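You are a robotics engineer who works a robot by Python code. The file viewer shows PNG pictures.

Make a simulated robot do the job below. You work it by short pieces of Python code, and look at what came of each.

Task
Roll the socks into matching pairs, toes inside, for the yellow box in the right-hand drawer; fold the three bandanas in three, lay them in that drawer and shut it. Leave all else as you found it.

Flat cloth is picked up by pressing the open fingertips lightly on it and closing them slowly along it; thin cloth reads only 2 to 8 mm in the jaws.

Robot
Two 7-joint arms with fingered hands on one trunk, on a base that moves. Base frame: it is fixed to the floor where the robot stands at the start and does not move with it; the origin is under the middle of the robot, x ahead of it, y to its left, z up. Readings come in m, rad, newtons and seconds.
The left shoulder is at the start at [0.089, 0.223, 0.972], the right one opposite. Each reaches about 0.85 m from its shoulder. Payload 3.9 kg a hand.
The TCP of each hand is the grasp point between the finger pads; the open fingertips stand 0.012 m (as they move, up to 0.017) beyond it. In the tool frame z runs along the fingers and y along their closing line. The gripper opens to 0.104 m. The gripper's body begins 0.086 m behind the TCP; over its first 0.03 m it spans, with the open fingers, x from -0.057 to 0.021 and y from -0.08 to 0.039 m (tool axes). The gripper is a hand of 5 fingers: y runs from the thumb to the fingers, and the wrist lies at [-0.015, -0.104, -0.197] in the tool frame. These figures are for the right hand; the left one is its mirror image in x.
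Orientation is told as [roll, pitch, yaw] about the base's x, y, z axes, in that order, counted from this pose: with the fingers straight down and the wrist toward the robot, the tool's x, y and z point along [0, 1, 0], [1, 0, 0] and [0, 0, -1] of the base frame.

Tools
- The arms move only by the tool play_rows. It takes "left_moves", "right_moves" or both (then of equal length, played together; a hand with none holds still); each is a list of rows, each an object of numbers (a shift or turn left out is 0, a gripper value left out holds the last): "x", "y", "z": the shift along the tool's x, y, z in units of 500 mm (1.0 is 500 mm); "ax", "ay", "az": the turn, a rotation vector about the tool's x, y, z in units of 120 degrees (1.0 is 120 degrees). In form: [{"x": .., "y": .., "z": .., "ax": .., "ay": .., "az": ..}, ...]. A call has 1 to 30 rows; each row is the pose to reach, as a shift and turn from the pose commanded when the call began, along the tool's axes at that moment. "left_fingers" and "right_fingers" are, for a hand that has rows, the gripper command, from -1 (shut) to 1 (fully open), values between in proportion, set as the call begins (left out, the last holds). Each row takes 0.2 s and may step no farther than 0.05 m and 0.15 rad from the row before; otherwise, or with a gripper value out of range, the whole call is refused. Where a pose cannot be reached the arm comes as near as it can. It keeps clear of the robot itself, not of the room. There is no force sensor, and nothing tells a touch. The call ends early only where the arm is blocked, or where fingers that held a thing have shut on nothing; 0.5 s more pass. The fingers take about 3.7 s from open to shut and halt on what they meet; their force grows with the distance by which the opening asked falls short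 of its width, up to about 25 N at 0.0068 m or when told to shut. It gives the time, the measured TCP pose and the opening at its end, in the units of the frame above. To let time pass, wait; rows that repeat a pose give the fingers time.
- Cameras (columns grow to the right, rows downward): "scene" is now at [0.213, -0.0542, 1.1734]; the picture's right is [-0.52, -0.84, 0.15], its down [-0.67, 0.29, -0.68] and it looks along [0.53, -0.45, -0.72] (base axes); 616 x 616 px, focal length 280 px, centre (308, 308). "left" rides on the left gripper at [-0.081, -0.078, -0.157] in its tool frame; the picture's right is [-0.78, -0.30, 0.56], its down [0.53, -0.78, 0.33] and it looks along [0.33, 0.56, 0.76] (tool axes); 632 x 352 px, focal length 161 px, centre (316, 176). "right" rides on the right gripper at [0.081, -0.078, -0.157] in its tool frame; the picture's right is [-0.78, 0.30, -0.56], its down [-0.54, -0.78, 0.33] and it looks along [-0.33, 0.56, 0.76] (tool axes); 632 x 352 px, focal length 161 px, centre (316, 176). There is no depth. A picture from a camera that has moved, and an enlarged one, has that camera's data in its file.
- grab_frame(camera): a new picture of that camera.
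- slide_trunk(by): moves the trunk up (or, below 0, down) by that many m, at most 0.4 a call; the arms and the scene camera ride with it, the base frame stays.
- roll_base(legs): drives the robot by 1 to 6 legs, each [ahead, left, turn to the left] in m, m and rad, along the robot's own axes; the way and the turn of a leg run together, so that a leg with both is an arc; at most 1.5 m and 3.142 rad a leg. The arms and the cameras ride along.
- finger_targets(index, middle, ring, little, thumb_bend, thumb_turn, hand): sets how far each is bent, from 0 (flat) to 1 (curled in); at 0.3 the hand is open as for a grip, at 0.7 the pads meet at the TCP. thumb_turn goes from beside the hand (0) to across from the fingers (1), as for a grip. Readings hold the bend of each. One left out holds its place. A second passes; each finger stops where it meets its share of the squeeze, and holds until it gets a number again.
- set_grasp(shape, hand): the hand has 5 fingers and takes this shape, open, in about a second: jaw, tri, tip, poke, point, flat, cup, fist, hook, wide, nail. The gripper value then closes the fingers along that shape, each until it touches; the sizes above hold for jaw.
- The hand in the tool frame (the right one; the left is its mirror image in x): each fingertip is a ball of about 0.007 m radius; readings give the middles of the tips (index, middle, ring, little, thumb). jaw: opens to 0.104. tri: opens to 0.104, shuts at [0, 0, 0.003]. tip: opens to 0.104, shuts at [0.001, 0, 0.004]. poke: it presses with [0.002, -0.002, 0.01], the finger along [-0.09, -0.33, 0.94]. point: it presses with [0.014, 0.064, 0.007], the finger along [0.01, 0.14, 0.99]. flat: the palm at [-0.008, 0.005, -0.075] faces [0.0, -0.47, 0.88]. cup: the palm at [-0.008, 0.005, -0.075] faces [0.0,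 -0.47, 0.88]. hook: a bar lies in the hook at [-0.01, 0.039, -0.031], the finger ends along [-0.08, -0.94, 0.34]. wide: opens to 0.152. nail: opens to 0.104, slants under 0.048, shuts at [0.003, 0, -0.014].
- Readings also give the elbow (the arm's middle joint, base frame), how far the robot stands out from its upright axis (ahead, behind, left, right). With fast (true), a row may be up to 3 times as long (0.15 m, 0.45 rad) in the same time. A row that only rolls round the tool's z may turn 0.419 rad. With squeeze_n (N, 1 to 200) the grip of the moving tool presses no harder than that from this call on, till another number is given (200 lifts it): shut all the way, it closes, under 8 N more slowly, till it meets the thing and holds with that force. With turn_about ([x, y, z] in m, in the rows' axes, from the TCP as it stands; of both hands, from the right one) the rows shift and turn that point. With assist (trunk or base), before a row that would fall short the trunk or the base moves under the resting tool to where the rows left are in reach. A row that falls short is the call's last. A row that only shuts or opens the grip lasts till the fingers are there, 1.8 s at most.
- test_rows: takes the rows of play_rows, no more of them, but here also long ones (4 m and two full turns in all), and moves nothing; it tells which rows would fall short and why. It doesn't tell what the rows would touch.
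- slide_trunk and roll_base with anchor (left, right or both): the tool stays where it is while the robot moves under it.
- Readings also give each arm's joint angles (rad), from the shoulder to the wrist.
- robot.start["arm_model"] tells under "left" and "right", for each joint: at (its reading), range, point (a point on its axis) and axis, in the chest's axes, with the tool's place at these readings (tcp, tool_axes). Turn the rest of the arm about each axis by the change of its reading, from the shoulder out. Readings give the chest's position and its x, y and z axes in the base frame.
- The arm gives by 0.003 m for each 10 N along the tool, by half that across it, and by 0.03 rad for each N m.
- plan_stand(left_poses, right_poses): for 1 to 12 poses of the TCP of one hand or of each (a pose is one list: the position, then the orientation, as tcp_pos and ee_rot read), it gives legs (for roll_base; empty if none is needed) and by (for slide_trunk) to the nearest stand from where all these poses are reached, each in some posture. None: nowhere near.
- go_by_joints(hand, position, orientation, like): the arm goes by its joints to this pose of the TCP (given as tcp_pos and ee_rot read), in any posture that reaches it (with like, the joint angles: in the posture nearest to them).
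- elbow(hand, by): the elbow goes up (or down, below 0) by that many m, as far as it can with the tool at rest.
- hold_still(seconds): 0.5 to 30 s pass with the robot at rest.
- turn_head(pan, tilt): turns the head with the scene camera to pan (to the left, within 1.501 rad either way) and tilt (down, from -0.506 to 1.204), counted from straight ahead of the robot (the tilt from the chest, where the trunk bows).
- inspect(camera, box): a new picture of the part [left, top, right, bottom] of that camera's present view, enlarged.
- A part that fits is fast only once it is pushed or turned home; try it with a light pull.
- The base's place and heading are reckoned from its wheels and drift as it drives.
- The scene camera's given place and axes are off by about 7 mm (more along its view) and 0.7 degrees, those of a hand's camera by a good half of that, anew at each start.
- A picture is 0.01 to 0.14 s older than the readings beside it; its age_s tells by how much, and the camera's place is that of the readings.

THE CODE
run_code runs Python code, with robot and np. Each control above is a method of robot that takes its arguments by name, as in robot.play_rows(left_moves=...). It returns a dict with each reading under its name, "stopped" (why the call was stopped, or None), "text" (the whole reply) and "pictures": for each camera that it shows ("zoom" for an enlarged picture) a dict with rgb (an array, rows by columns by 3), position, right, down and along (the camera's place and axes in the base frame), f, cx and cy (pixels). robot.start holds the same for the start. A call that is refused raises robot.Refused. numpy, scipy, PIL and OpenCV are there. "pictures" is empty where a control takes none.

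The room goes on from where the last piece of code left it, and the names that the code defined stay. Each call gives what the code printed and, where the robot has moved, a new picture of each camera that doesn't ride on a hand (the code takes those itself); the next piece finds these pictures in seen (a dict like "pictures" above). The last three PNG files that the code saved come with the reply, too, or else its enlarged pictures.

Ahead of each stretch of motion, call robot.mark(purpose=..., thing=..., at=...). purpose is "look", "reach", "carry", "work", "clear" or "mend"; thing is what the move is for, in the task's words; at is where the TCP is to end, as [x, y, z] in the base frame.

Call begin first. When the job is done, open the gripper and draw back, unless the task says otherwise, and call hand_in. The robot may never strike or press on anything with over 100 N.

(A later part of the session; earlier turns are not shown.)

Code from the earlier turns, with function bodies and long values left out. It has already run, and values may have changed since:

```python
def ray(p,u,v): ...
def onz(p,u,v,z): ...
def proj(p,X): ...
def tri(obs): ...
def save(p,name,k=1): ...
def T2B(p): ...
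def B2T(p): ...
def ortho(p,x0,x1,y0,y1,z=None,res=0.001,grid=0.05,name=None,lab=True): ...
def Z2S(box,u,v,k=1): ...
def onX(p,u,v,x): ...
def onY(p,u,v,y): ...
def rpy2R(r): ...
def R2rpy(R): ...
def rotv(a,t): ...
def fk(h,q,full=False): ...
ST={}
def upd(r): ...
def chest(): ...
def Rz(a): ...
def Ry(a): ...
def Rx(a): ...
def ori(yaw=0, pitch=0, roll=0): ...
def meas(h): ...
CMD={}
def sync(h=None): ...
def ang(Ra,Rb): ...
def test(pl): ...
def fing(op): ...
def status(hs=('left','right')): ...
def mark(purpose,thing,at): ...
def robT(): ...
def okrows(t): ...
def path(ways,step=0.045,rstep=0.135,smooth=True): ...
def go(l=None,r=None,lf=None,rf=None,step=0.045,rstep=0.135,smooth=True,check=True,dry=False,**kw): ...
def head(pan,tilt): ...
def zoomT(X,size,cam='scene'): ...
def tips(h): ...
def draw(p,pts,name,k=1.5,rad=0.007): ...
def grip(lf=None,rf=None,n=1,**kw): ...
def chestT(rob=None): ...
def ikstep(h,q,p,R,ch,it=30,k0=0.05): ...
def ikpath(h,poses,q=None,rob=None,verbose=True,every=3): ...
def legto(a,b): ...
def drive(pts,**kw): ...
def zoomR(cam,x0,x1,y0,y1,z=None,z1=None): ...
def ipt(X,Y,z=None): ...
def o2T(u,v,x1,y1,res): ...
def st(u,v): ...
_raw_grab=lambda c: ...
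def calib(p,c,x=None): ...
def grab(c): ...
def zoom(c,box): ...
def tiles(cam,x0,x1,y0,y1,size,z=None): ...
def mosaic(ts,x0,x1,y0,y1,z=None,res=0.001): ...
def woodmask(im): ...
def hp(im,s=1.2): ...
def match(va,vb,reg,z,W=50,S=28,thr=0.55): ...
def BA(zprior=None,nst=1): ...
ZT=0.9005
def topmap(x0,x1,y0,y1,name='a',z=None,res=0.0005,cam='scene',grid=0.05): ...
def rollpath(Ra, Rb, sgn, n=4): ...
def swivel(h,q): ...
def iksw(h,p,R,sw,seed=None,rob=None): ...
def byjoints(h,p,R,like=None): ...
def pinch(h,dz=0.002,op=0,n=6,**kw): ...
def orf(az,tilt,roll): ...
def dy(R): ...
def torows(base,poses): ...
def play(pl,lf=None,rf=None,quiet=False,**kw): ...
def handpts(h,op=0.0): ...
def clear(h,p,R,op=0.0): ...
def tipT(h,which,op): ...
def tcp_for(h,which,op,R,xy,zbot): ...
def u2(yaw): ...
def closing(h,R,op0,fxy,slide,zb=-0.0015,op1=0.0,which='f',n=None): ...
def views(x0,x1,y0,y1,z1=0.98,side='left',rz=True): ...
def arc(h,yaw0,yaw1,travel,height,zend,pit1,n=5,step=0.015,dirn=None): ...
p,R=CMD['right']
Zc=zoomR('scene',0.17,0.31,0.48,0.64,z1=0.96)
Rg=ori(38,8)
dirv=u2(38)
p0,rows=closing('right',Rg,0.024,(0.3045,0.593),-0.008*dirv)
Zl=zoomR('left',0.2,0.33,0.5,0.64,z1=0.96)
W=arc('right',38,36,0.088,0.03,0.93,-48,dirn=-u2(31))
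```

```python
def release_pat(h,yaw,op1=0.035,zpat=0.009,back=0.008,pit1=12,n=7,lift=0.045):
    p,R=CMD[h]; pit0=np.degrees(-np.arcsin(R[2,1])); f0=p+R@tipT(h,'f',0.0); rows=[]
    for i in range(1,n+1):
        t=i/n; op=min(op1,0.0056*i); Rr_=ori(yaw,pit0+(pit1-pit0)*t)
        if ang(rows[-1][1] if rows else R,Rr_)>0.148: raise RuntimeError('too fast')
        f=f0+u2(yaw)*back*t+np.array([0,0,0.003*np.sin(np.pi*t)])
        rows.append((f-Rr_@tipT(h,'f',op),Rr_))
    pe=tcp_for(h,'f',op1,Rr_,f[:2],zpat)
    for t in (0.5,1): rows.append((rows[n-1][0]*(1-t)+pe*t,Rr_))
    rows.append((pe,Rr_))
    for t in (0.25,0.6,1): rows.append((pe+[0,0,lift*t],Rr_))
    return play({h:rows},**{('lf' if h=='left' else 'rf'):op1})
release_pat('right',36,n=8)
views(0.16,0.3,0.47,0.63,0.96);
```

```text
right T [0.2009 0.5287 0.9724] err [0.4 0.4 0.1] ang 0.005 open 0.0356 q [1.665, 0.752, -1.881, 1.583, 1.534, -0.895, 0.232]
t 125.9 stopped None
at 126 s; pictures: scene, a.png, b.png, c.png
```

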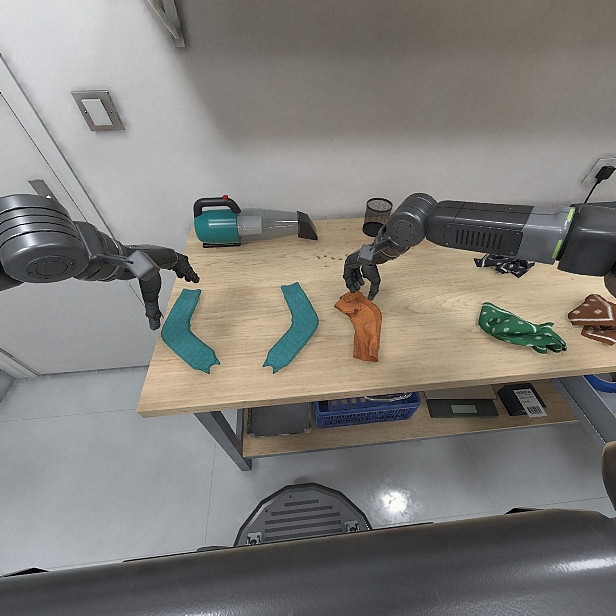

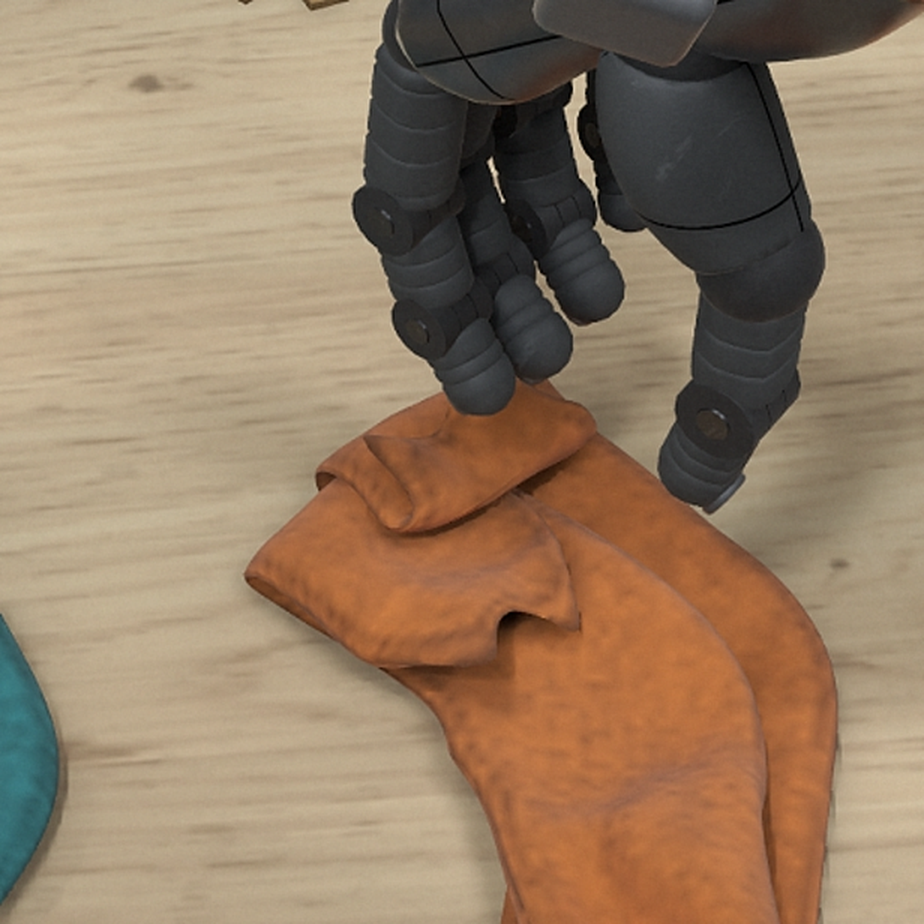

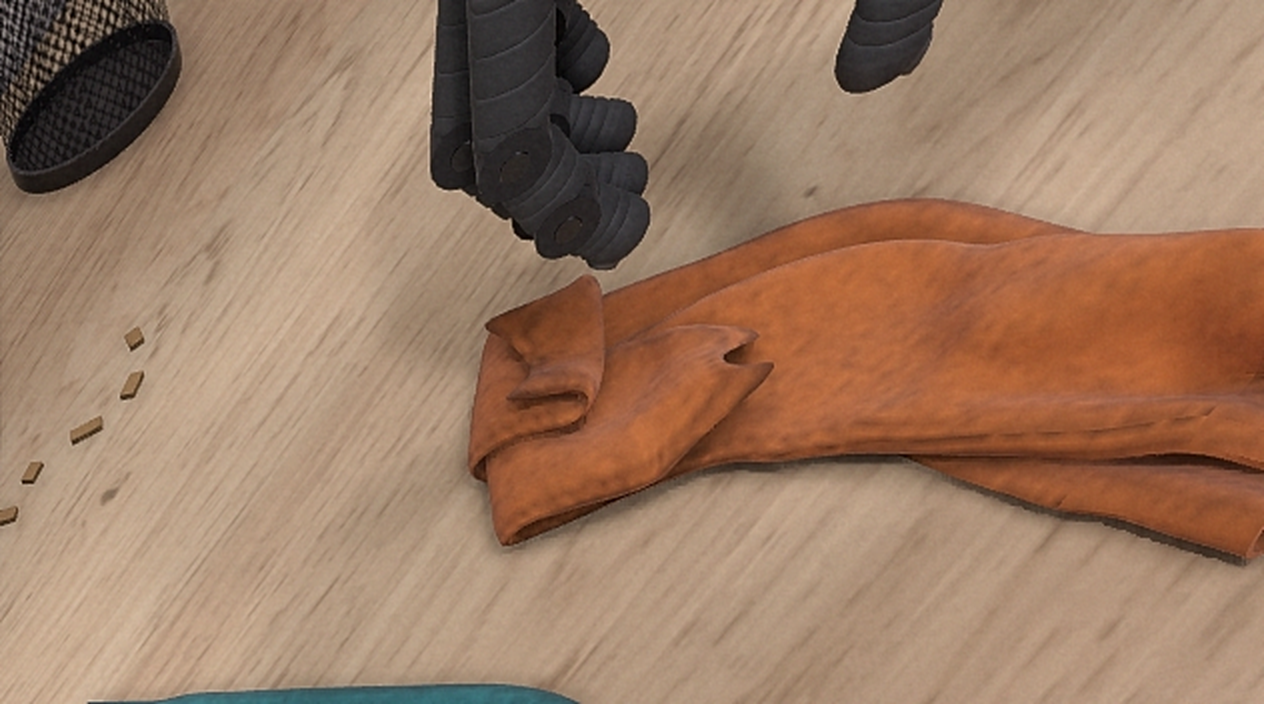

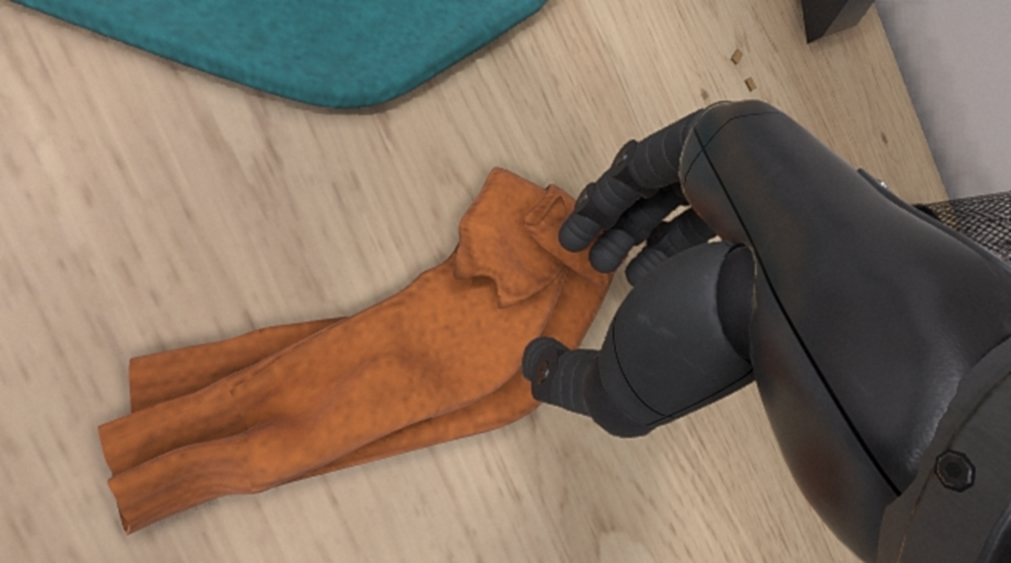

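```python
Zs=topmap(0.03,0.3,0.44,0.62,z=ZT+0.01,res=0.0003,grid=0.02)
Zl=zoomR('left',0.16,0.3,0.47,0.63,z1=0.96); Zc=zoomR('scene',0.16,0.3,0.47,0.63,z1=0.96)
for nm,a_,b_ in [('fold top L',(247,577),(503,545)),('fold bot L',(318,473),(472,468)),('top tipL',(496,663),(773,365)),('top tipR',(580,630),(757,335)),('bot tip',(365,436),(508,399)),('bot crest R',(593,420),(595,277))]:
    X,e=tri([(Zc,a_[0]/1.5,a_[1]/1.5),(Zl,b_[0]/2,b_[1]/2)]); print(nm,B2T(X),np.round(e,4))
```

```text
fold top L [0.2233 0.587  0.903 ] [0. 0.]
fold bot L [0.2453 0.5684 0.9102] [0.0003 0.0003]
top tipL [0.1764 0.546  0.9263] [0.0004 0.0004]
top tipR [0.1929 0.5235 0.914 ] [0.0002 0.0002]
bot tip [0.2376 0.5614 0.9286] [0. 0.]
bot crest R [0.2462 0.5093 0.9194] [0.0003 0.0003]
at 126 s; pictures: a.png
```

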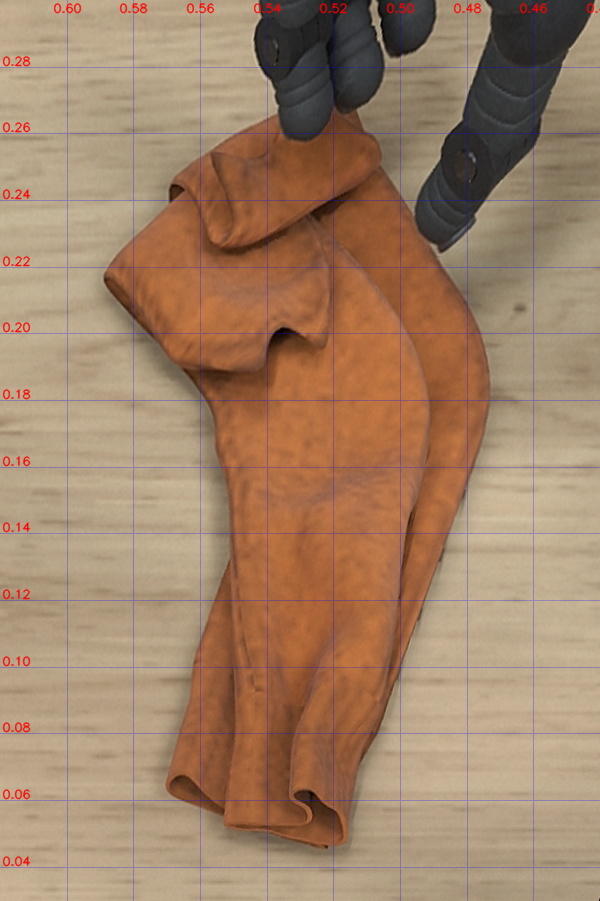

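```python
def thumbpose(h,txy,yaw,pitch,op,zb): 
    R=ori(yaw,pitch); return (tcp_for(h,'t',op,R,txy,zb),R)
yaw=27; txy=(0.217,0.538)
p0,R0g=thumbpose('right',txy,yaw,6,0.04,0.0045)
mark('work','orange socks, rolling',p0)
go(r=[(p0+[0,0,0.035],R0g,0.03),(p0+[0,0,0.012],R0g,0.015),(p0,R0g,0.008)],rf=0.04)
print(B2T(tips('right')))
play({'right':[thumbpose('right',txy,yaw,pt,op,0.0045) for pt,op in [(6.5,0.034),(7,0.028),(0,0.023),(-8,0.018),(-12,0.018)]]},rf=0.018)
print(B2T(tips('right')))
views(0.17,0.29,0.48,0.62,0.96);
```

```text
right T [0.242  0.5503 0.9147] err [ 0.2 -0.4  1.1] ang 0.004 open 0.0396 q [1.545, 0.653, -1.915, 1.459, 1.321, -0.702, 0.494]
t 128.2 stopped None
[[0.2631 0.5689 0.9078]
 [0.2705 0.5527 0.9079]
 [0.2804 0.5378 0.9117]
 [0.2877 0.5265 0.9237]
 [0.217  0.5377 0.9151]]
right T [0.2313 0.5446 0.9199] err [ 0.3 -0.5 -0. ] ang 0.005 open 0.0112 q [1.391, 0.852, -1.801, 1.703, 0.703, -0.518, 0.908]
t 130.6 stopped None
[[0.242  0.5566 0.9189]
 [0.2463 0.5406 0.9188]
 [0.2502 0.5234 0.9222]
 [0.256  0.5108 0.9332]
 [0.2217 0.5395 0.9146]]
at 131 s; pictures: scene, a.png, b.png, c.png
```

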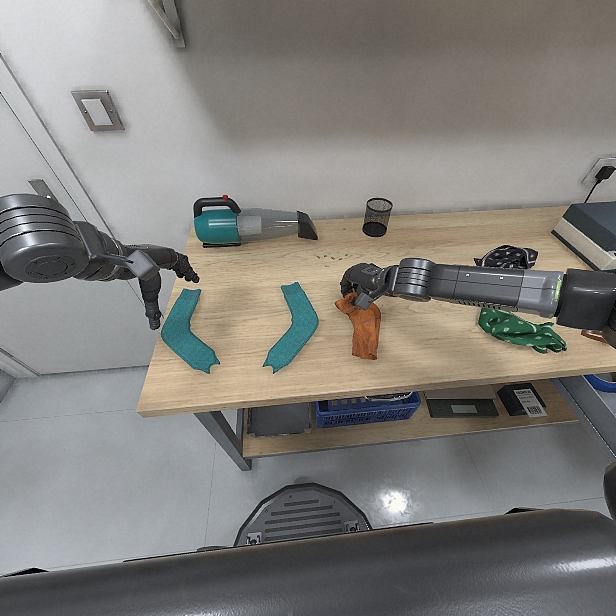

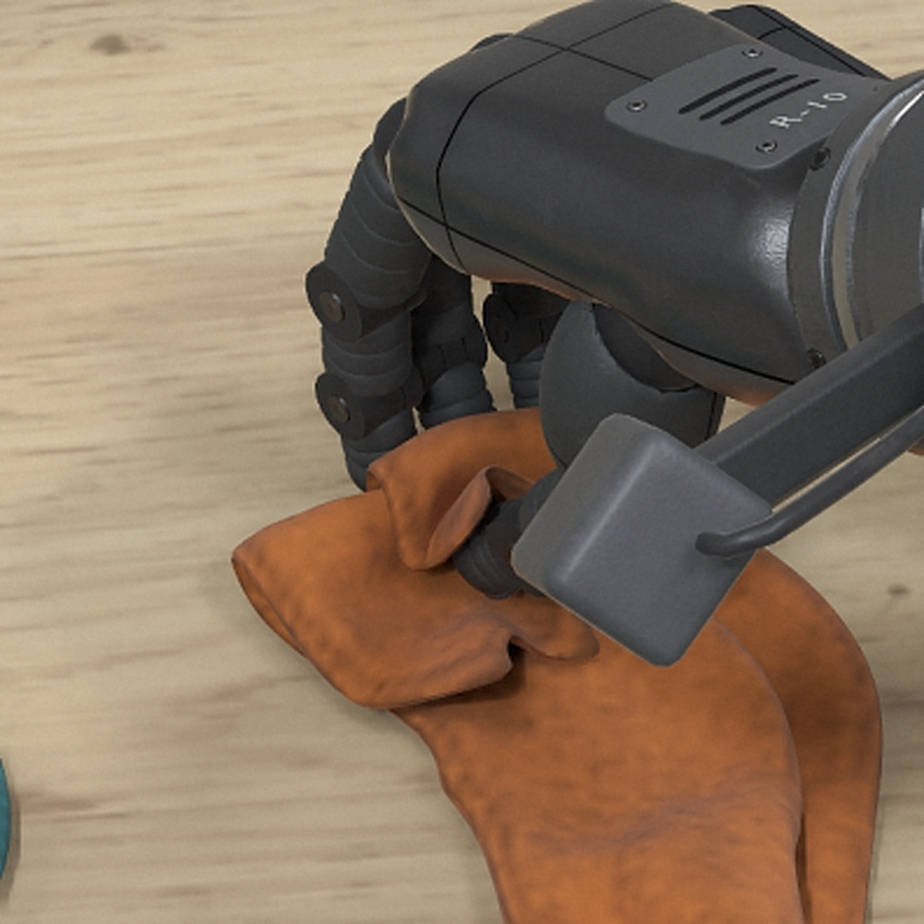

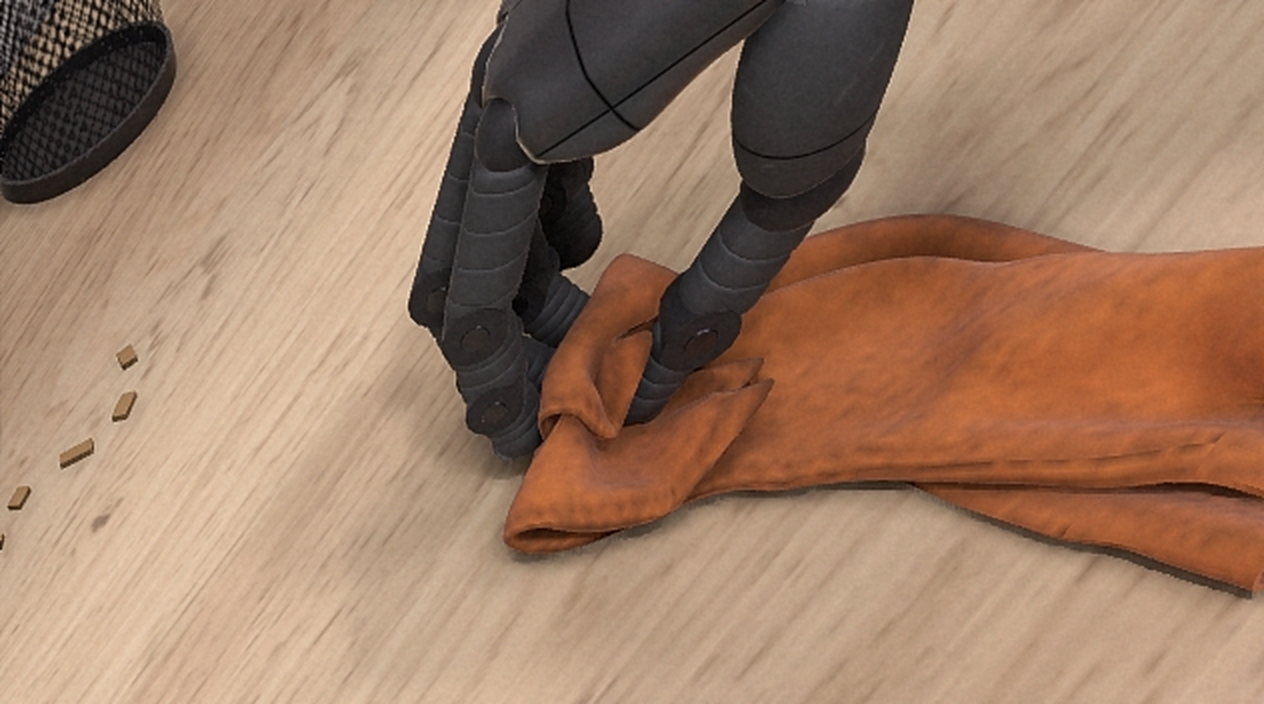

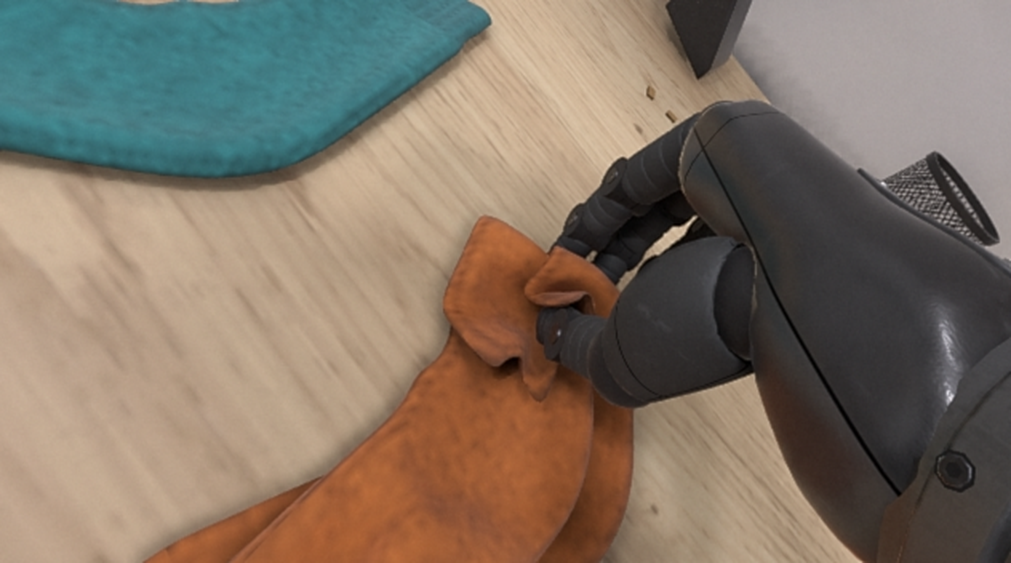

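```python
p,R=CMD['right']
play({'right':[(p+[0,0,0.001*i],R) for i in (1,2,3)]},rf=0,squeeze_n=8)
print(ST['right_fingertips'])
W=arc('right',27,8,0.07,0.022,0.936,-52,dirn=-u2(17))
print(clear('right',W[-1][0],W[-1][1]))
go(r=W,rstep=0.1)
views(0.11,0.26,0.46,0.6,0.96);
```

```text
right T [0.2308 0.5457 0.9231] err [-0.2  0.6  0.2] ang 0.005 open 0.0088 q [1.396, 0.853, -1.799, 1.712, 0.709, -0.525, 0.906]
t 131.8 stopped None
[[0.0058, 0.0108, 0.0038], [-0.0108, 0.0095, 0.0041], [-0.028, 0.0066, 0.0003], [-0.0421, 0.0097, -0.0121], [-0.0004, -0.0093, 0.0018]]
(0.0177, 4)
right T [0.1639 0.5245 0.9368] err [-0.2 -0.2  0.8] ang 0.003 open 0.007 q [0.565, 0.97, -1.319, 2.012, -0.955, -0.965, 1.918]
t 133.9 stopped None
at 134 s; pictures: scene, a.png, b.png, c.png
```

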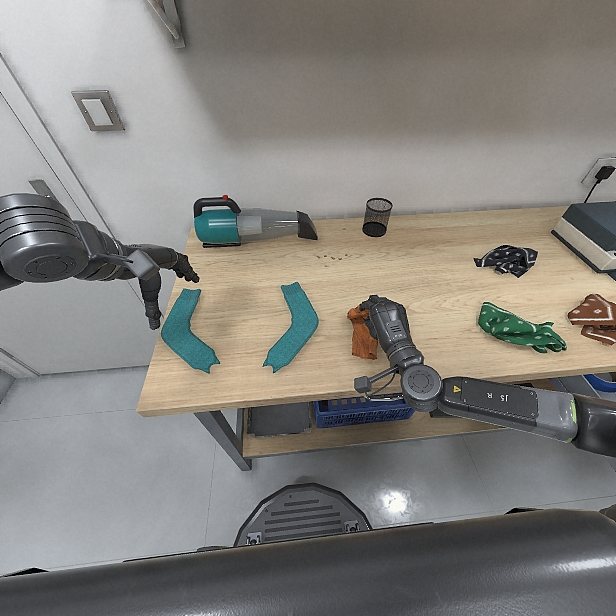

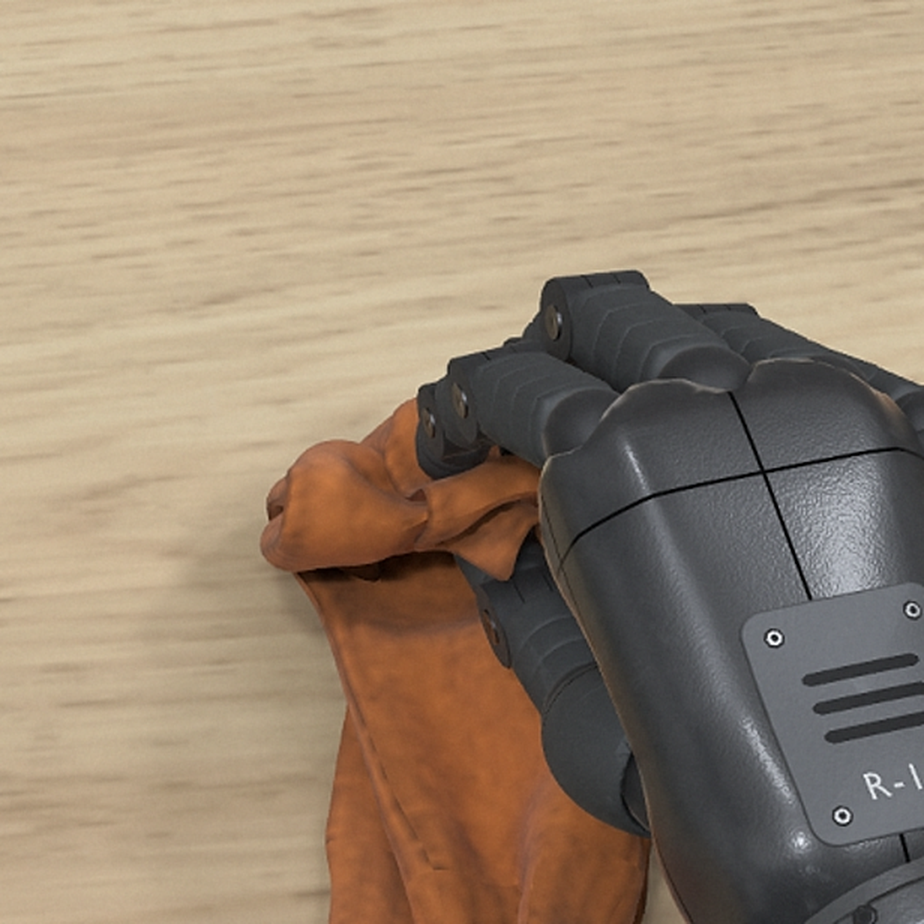

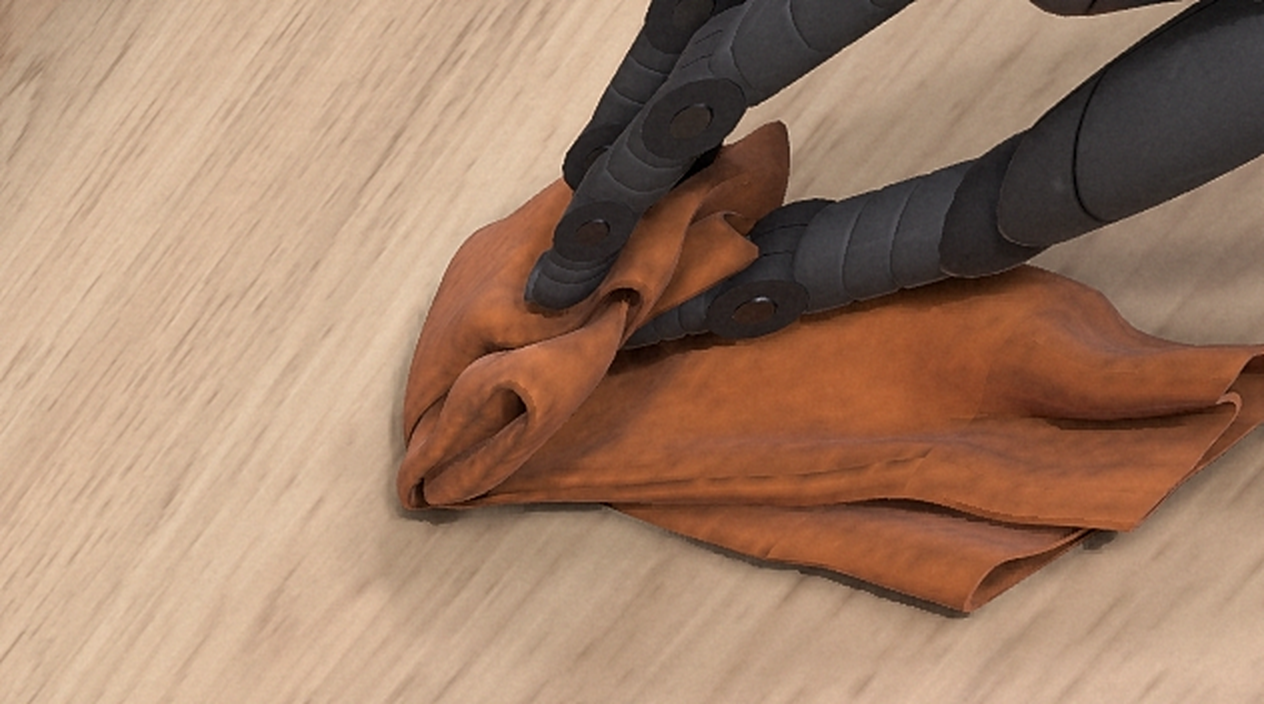

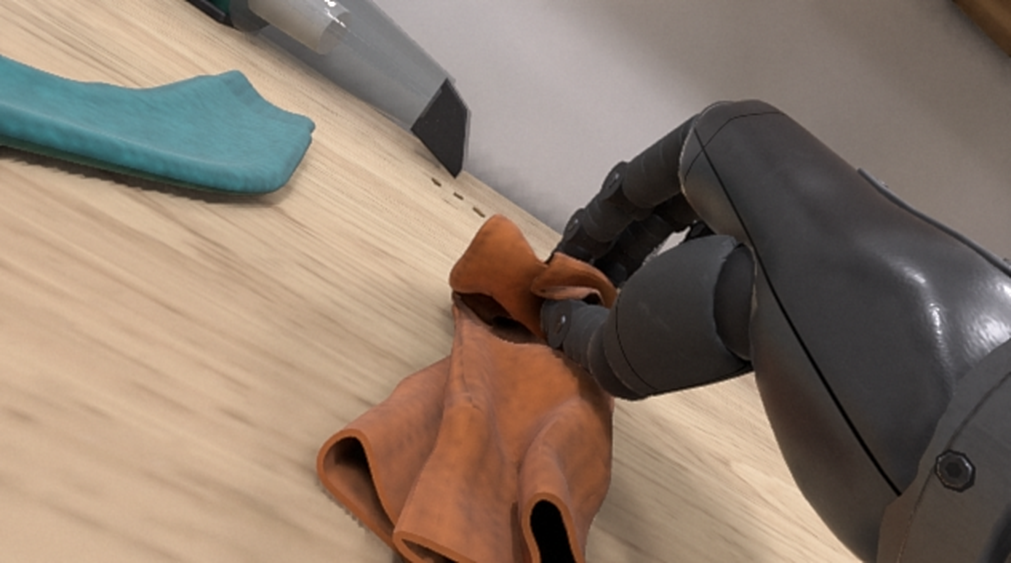

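```python
p,R=CMD['right']
go(r=[(p+[-0.009,-0.001,-0.006],ori(8,-54),0.006)],rstep=0.1)
release_pat('right',8,op1=0.04,zpat=0.011,back=-0.004,pit1=8,n=8)
views(0.1,0.24,0.46,0.6,0.96);
```

```text
right T [0.1547 0.5239 0.9305] err [-0.3  0.2  0.5] ang 0.004 open 0.0072 q [0.524, 0.967, -1.326, 1.997, -1.054, -0.993, 1.974]
t 135.3 stopped None
right T [0.1328 0.5201 0.9734] err [ 0.4 -0.4  0.4] ang 0.006 open 0.0402 q [1.215, 0.929, -1.33, 2.007, 0.953, -1.302, 0.949]
t 138.7 stopped None
at 139 s; pictures: scene, a.png, b.png, c.png
```

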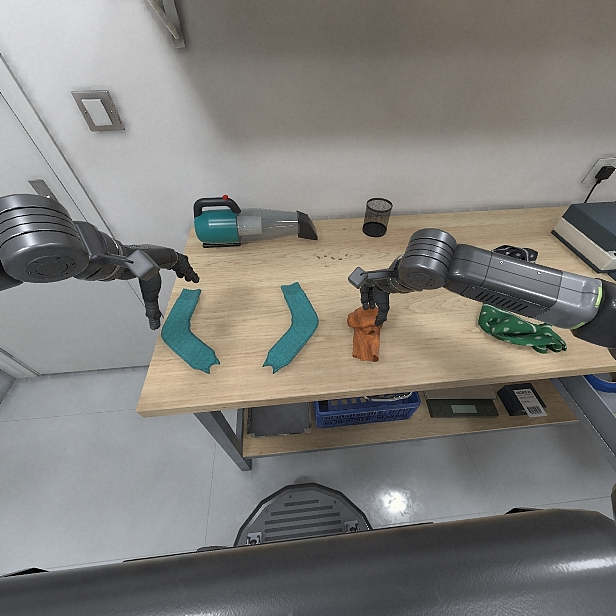

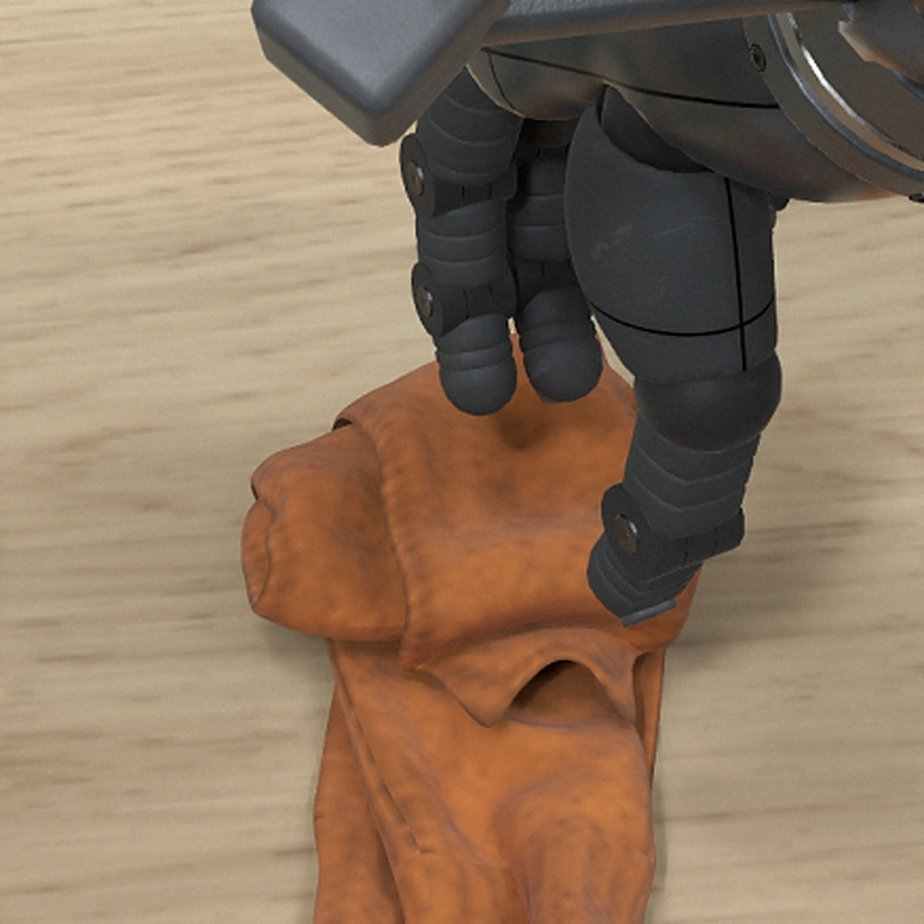

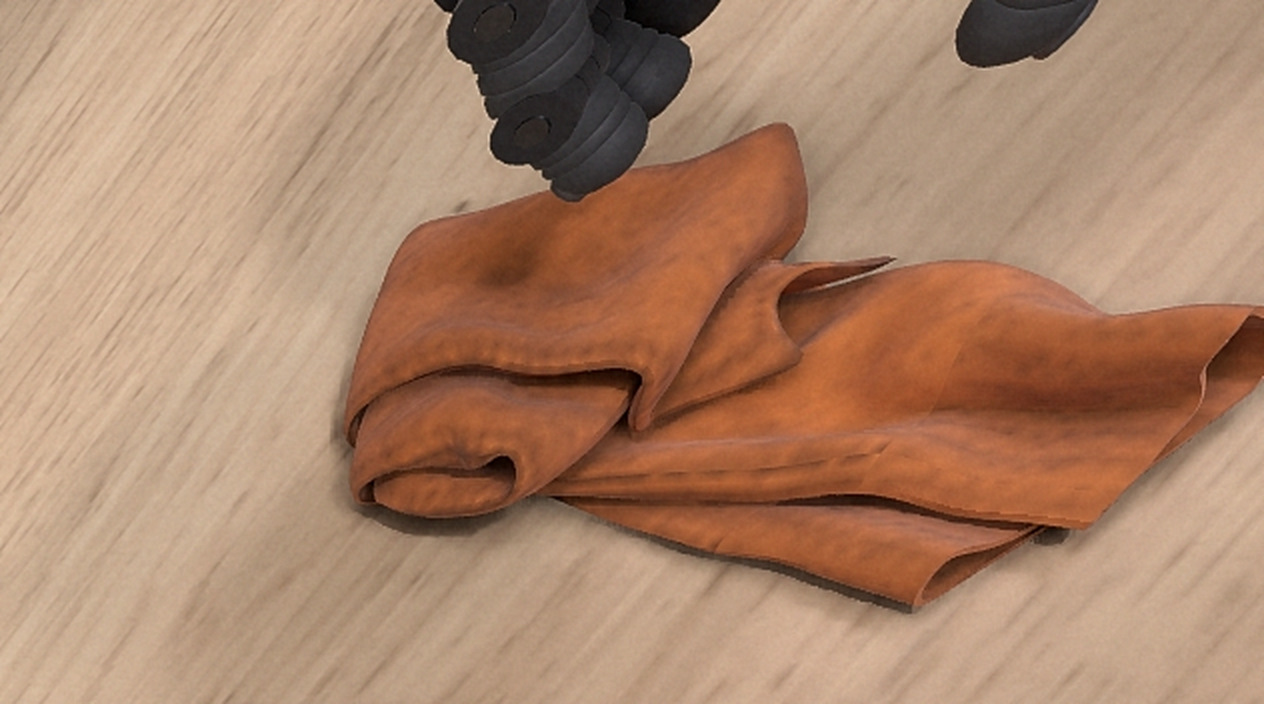

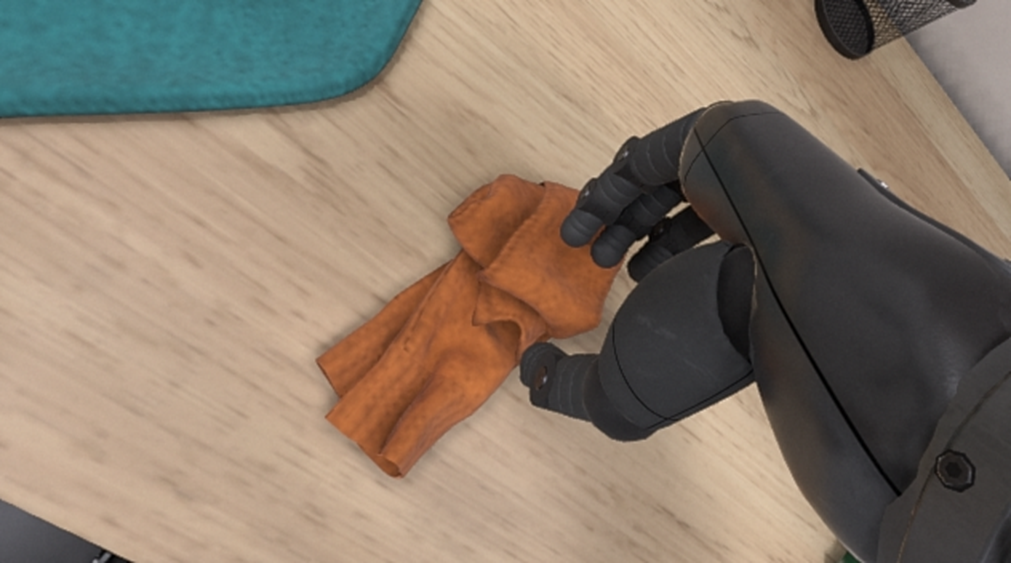

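```python
Zs=topmap(0.02,0.24,0.44,0.62,z=ZT+0.012,res=0.00025,grid=0.02)
Zl=zoomR('left',0.1,0.24,0.46,0.6,z1=0.96); Zc=zoomR('scene',0.1,0.24,0.46,0.6,z1=0.96)
for nm,a_,b_ in [('rear bot L',(335,425),(350,425)),('rear top L',(253,485),(365,490)),('front bot L',(410,668),(640,428)),('tip L',(490,724),(802,355)),('tip R',(636,724),(893,260)),('front R',(685,625),(790,128)),('rear R',(513,336),(415,228))]:
    X,e=tri([(Zc,a_[0]/1.5,a_[1]/1.5),(Zl,b_[0]/2,b_[1]/2)]); print(nm,B2T(X),np.round(e,4))
```

```text
rear bot L [0.195  0.5396 0.9111] [0.0001 0.0001]
rear top L [0.1793 0.5597 0.9129] [0.0005 0.0005]
front bot L [0.134  0.5382 0.9115] [0.0001 0.0001]
tip L [0.1129 0.5294 0.9217] [0.0002 0.0002]
tip R [0.1124 0.5015 0.9179] [0.0001 0.0001]
front R [0.1365 0.4862 0.9281] [0.0083 0.0083]
rear R [0.2018 0.5043 0.9305] [0.0028 0.0028]
at 139 s; pictures: a.png
```

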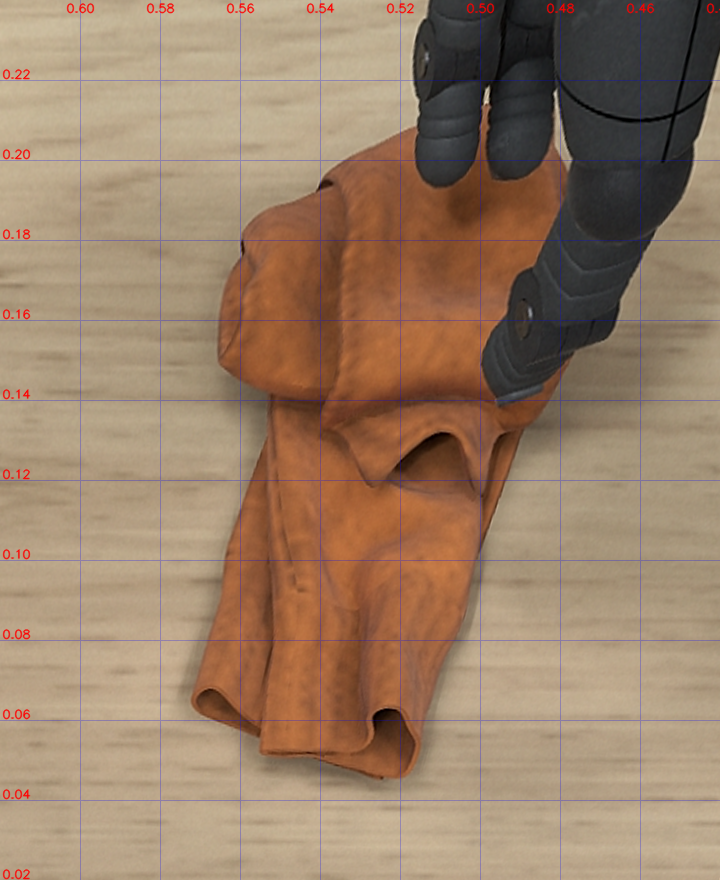

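```python
def curl(h,txy,yaw,op0,zb,contact,sq=8,pend=-14):
    """thumb pins at txy; fingers close from the bench, rising once they are at the edge (opening 'contact')"""
    def pit(op,dh): return float(np.degrees(np.arcsin(np.clip(dh/(op+0.0154),-0.9,0.9))))
    p0,R0g=thumbpose(h,txy,yaw,pit(op0,zb+0.0005-0.0012),op0,zb)
    key='lf' if h=='left' else 'rf'; hk='l' if h=='left' else 'r'
    go(**{hk:[(p0+[0,0,0.035],R0g,0.03),(p0+[0,0,0.012],R0g,0.015),(p0,R0g,0.008)],key:op0},quiet=True)
    rows=[]; op=op0; pt=pit(op0,zb-0.0007); end=0.012
    while True:
        op=max(end,op-0.0056)
        tgt=pit(op,zb-0.0007) if op>=contact-0.003 else pend
        pt=float(np.clip(tgt,pt-7.5,pt+7.5)); rows.append(thumbpose(h,txy,yaw,pt,op,zb))
        if op<=end and abs(pt-pend)<1: break
    rows.append((rows[-1][0]+[0,0,0.002],rows[-1][1]))
    play({h:rows},**{key:0},squeeze_n=sq)
mark('work','orange socks, rolling',[0.10,0.532,0.935])
curl('right',(0.159,0.523),12,0.046,0.008,0.036)
print(ST['right_fingertips'])
Zl=zoomR('left',0.1,0.24,0.46,0.6,z1=0.96); save(Zl,'d',1.6)
W=arc('right',12,-6,0.072,0.022,0.937,-54,dirn=-u2(-4))
go(r=W,rstep=0.1)
views(0.04,0.2,0.46,0.6,0.96,rz=False);
```

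```text
right T [0.1722 0.5257 0.9263] err [0.9 0.1 1.1] ang 0.005 open 0.0 q [0.983, 0.972, -1.356, 2.018, 0.368, -0.932, 1.134]
t 142.4 stopped None
[[0.0058, 0.0028, 0.0039], [-0.0108, 0.0034, 0.0056], [-0.0277, 0.0012, 0.0009], [-0.0429, 0.0019, -0.0123], [0.0006, -0.0164, 0.0042]]
right T [0.0993 0.5306 0.9378] err [-0.2 -0.   0.8] ang 0.002 open 0.0 q [0.442, 0.86, -1.386, 2.149, -1.037, -1.417, 1.754]
t 145.8 stopped None
at 146 s; pictures: scene, d.png, a.png, b.png
```

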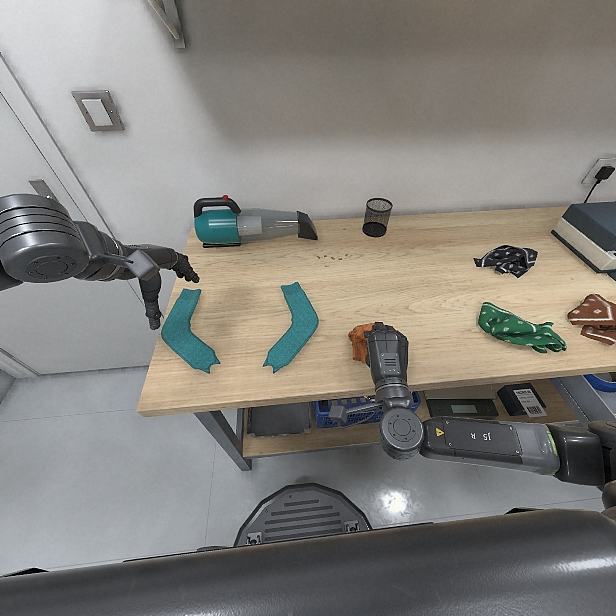

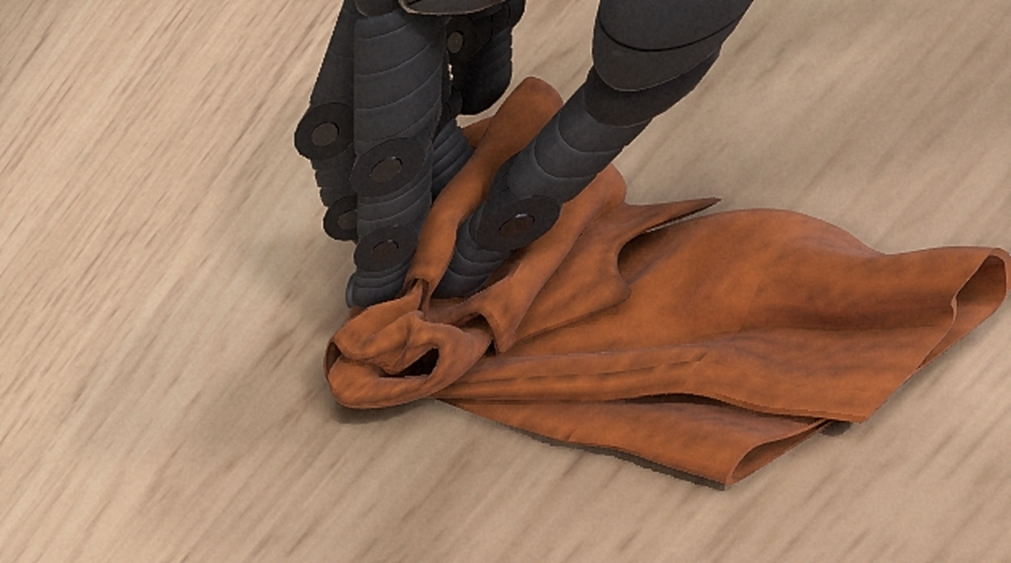

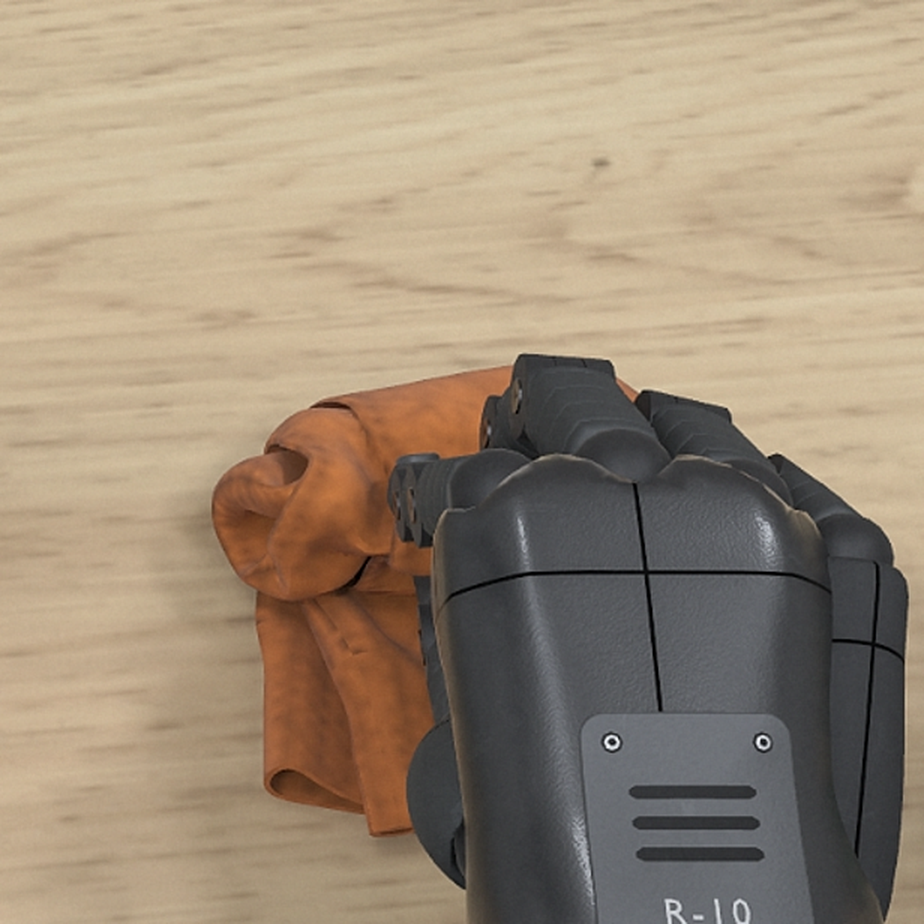

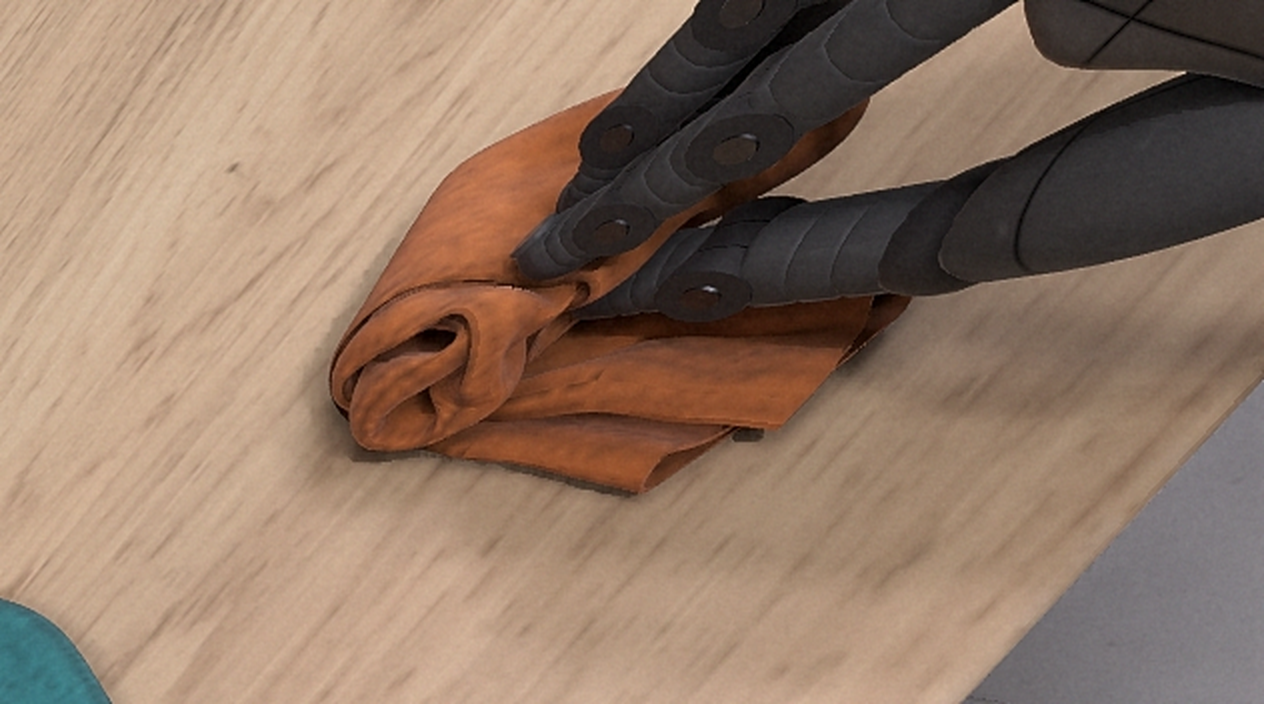

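```python
p,R=CMD['right']
go(r=[(p+[-0.008,0.001,-0.005],ori(-6,-55),0.006)],rstep=0.1)
release_pat('right',-6,op1=0.05,zpat=0.015,back=-0.004,pit1=8,n=9)
Zs=topmap(-0.02,0.2,0.44,0.62,z=ZT+0.015,res=0.00025,grid=0.02,name='d')
views(0.03,0.18,0.46,0.6,0.96,rz=False);
```

```text
right T [0.0918 0.5318 0.9327] err [0.3 0.1 0.7] ang 0.004 open 0.0 q [0.419, 0.855, -1.4, 2.136, -1.086, -1.429, 1.773]
t 147.0 stopped None
right T [0.0644 0.5347 0.9779] err [0.8 0.1 0.2] ang 0.005 open 0.0502 q [0.894, 0.85, -1.002, 2.272, 0.749, -1.717, 1.234]
t 150.5 stopped None
at 151 s; pictures: scene, d.png, a.png, b.png
```

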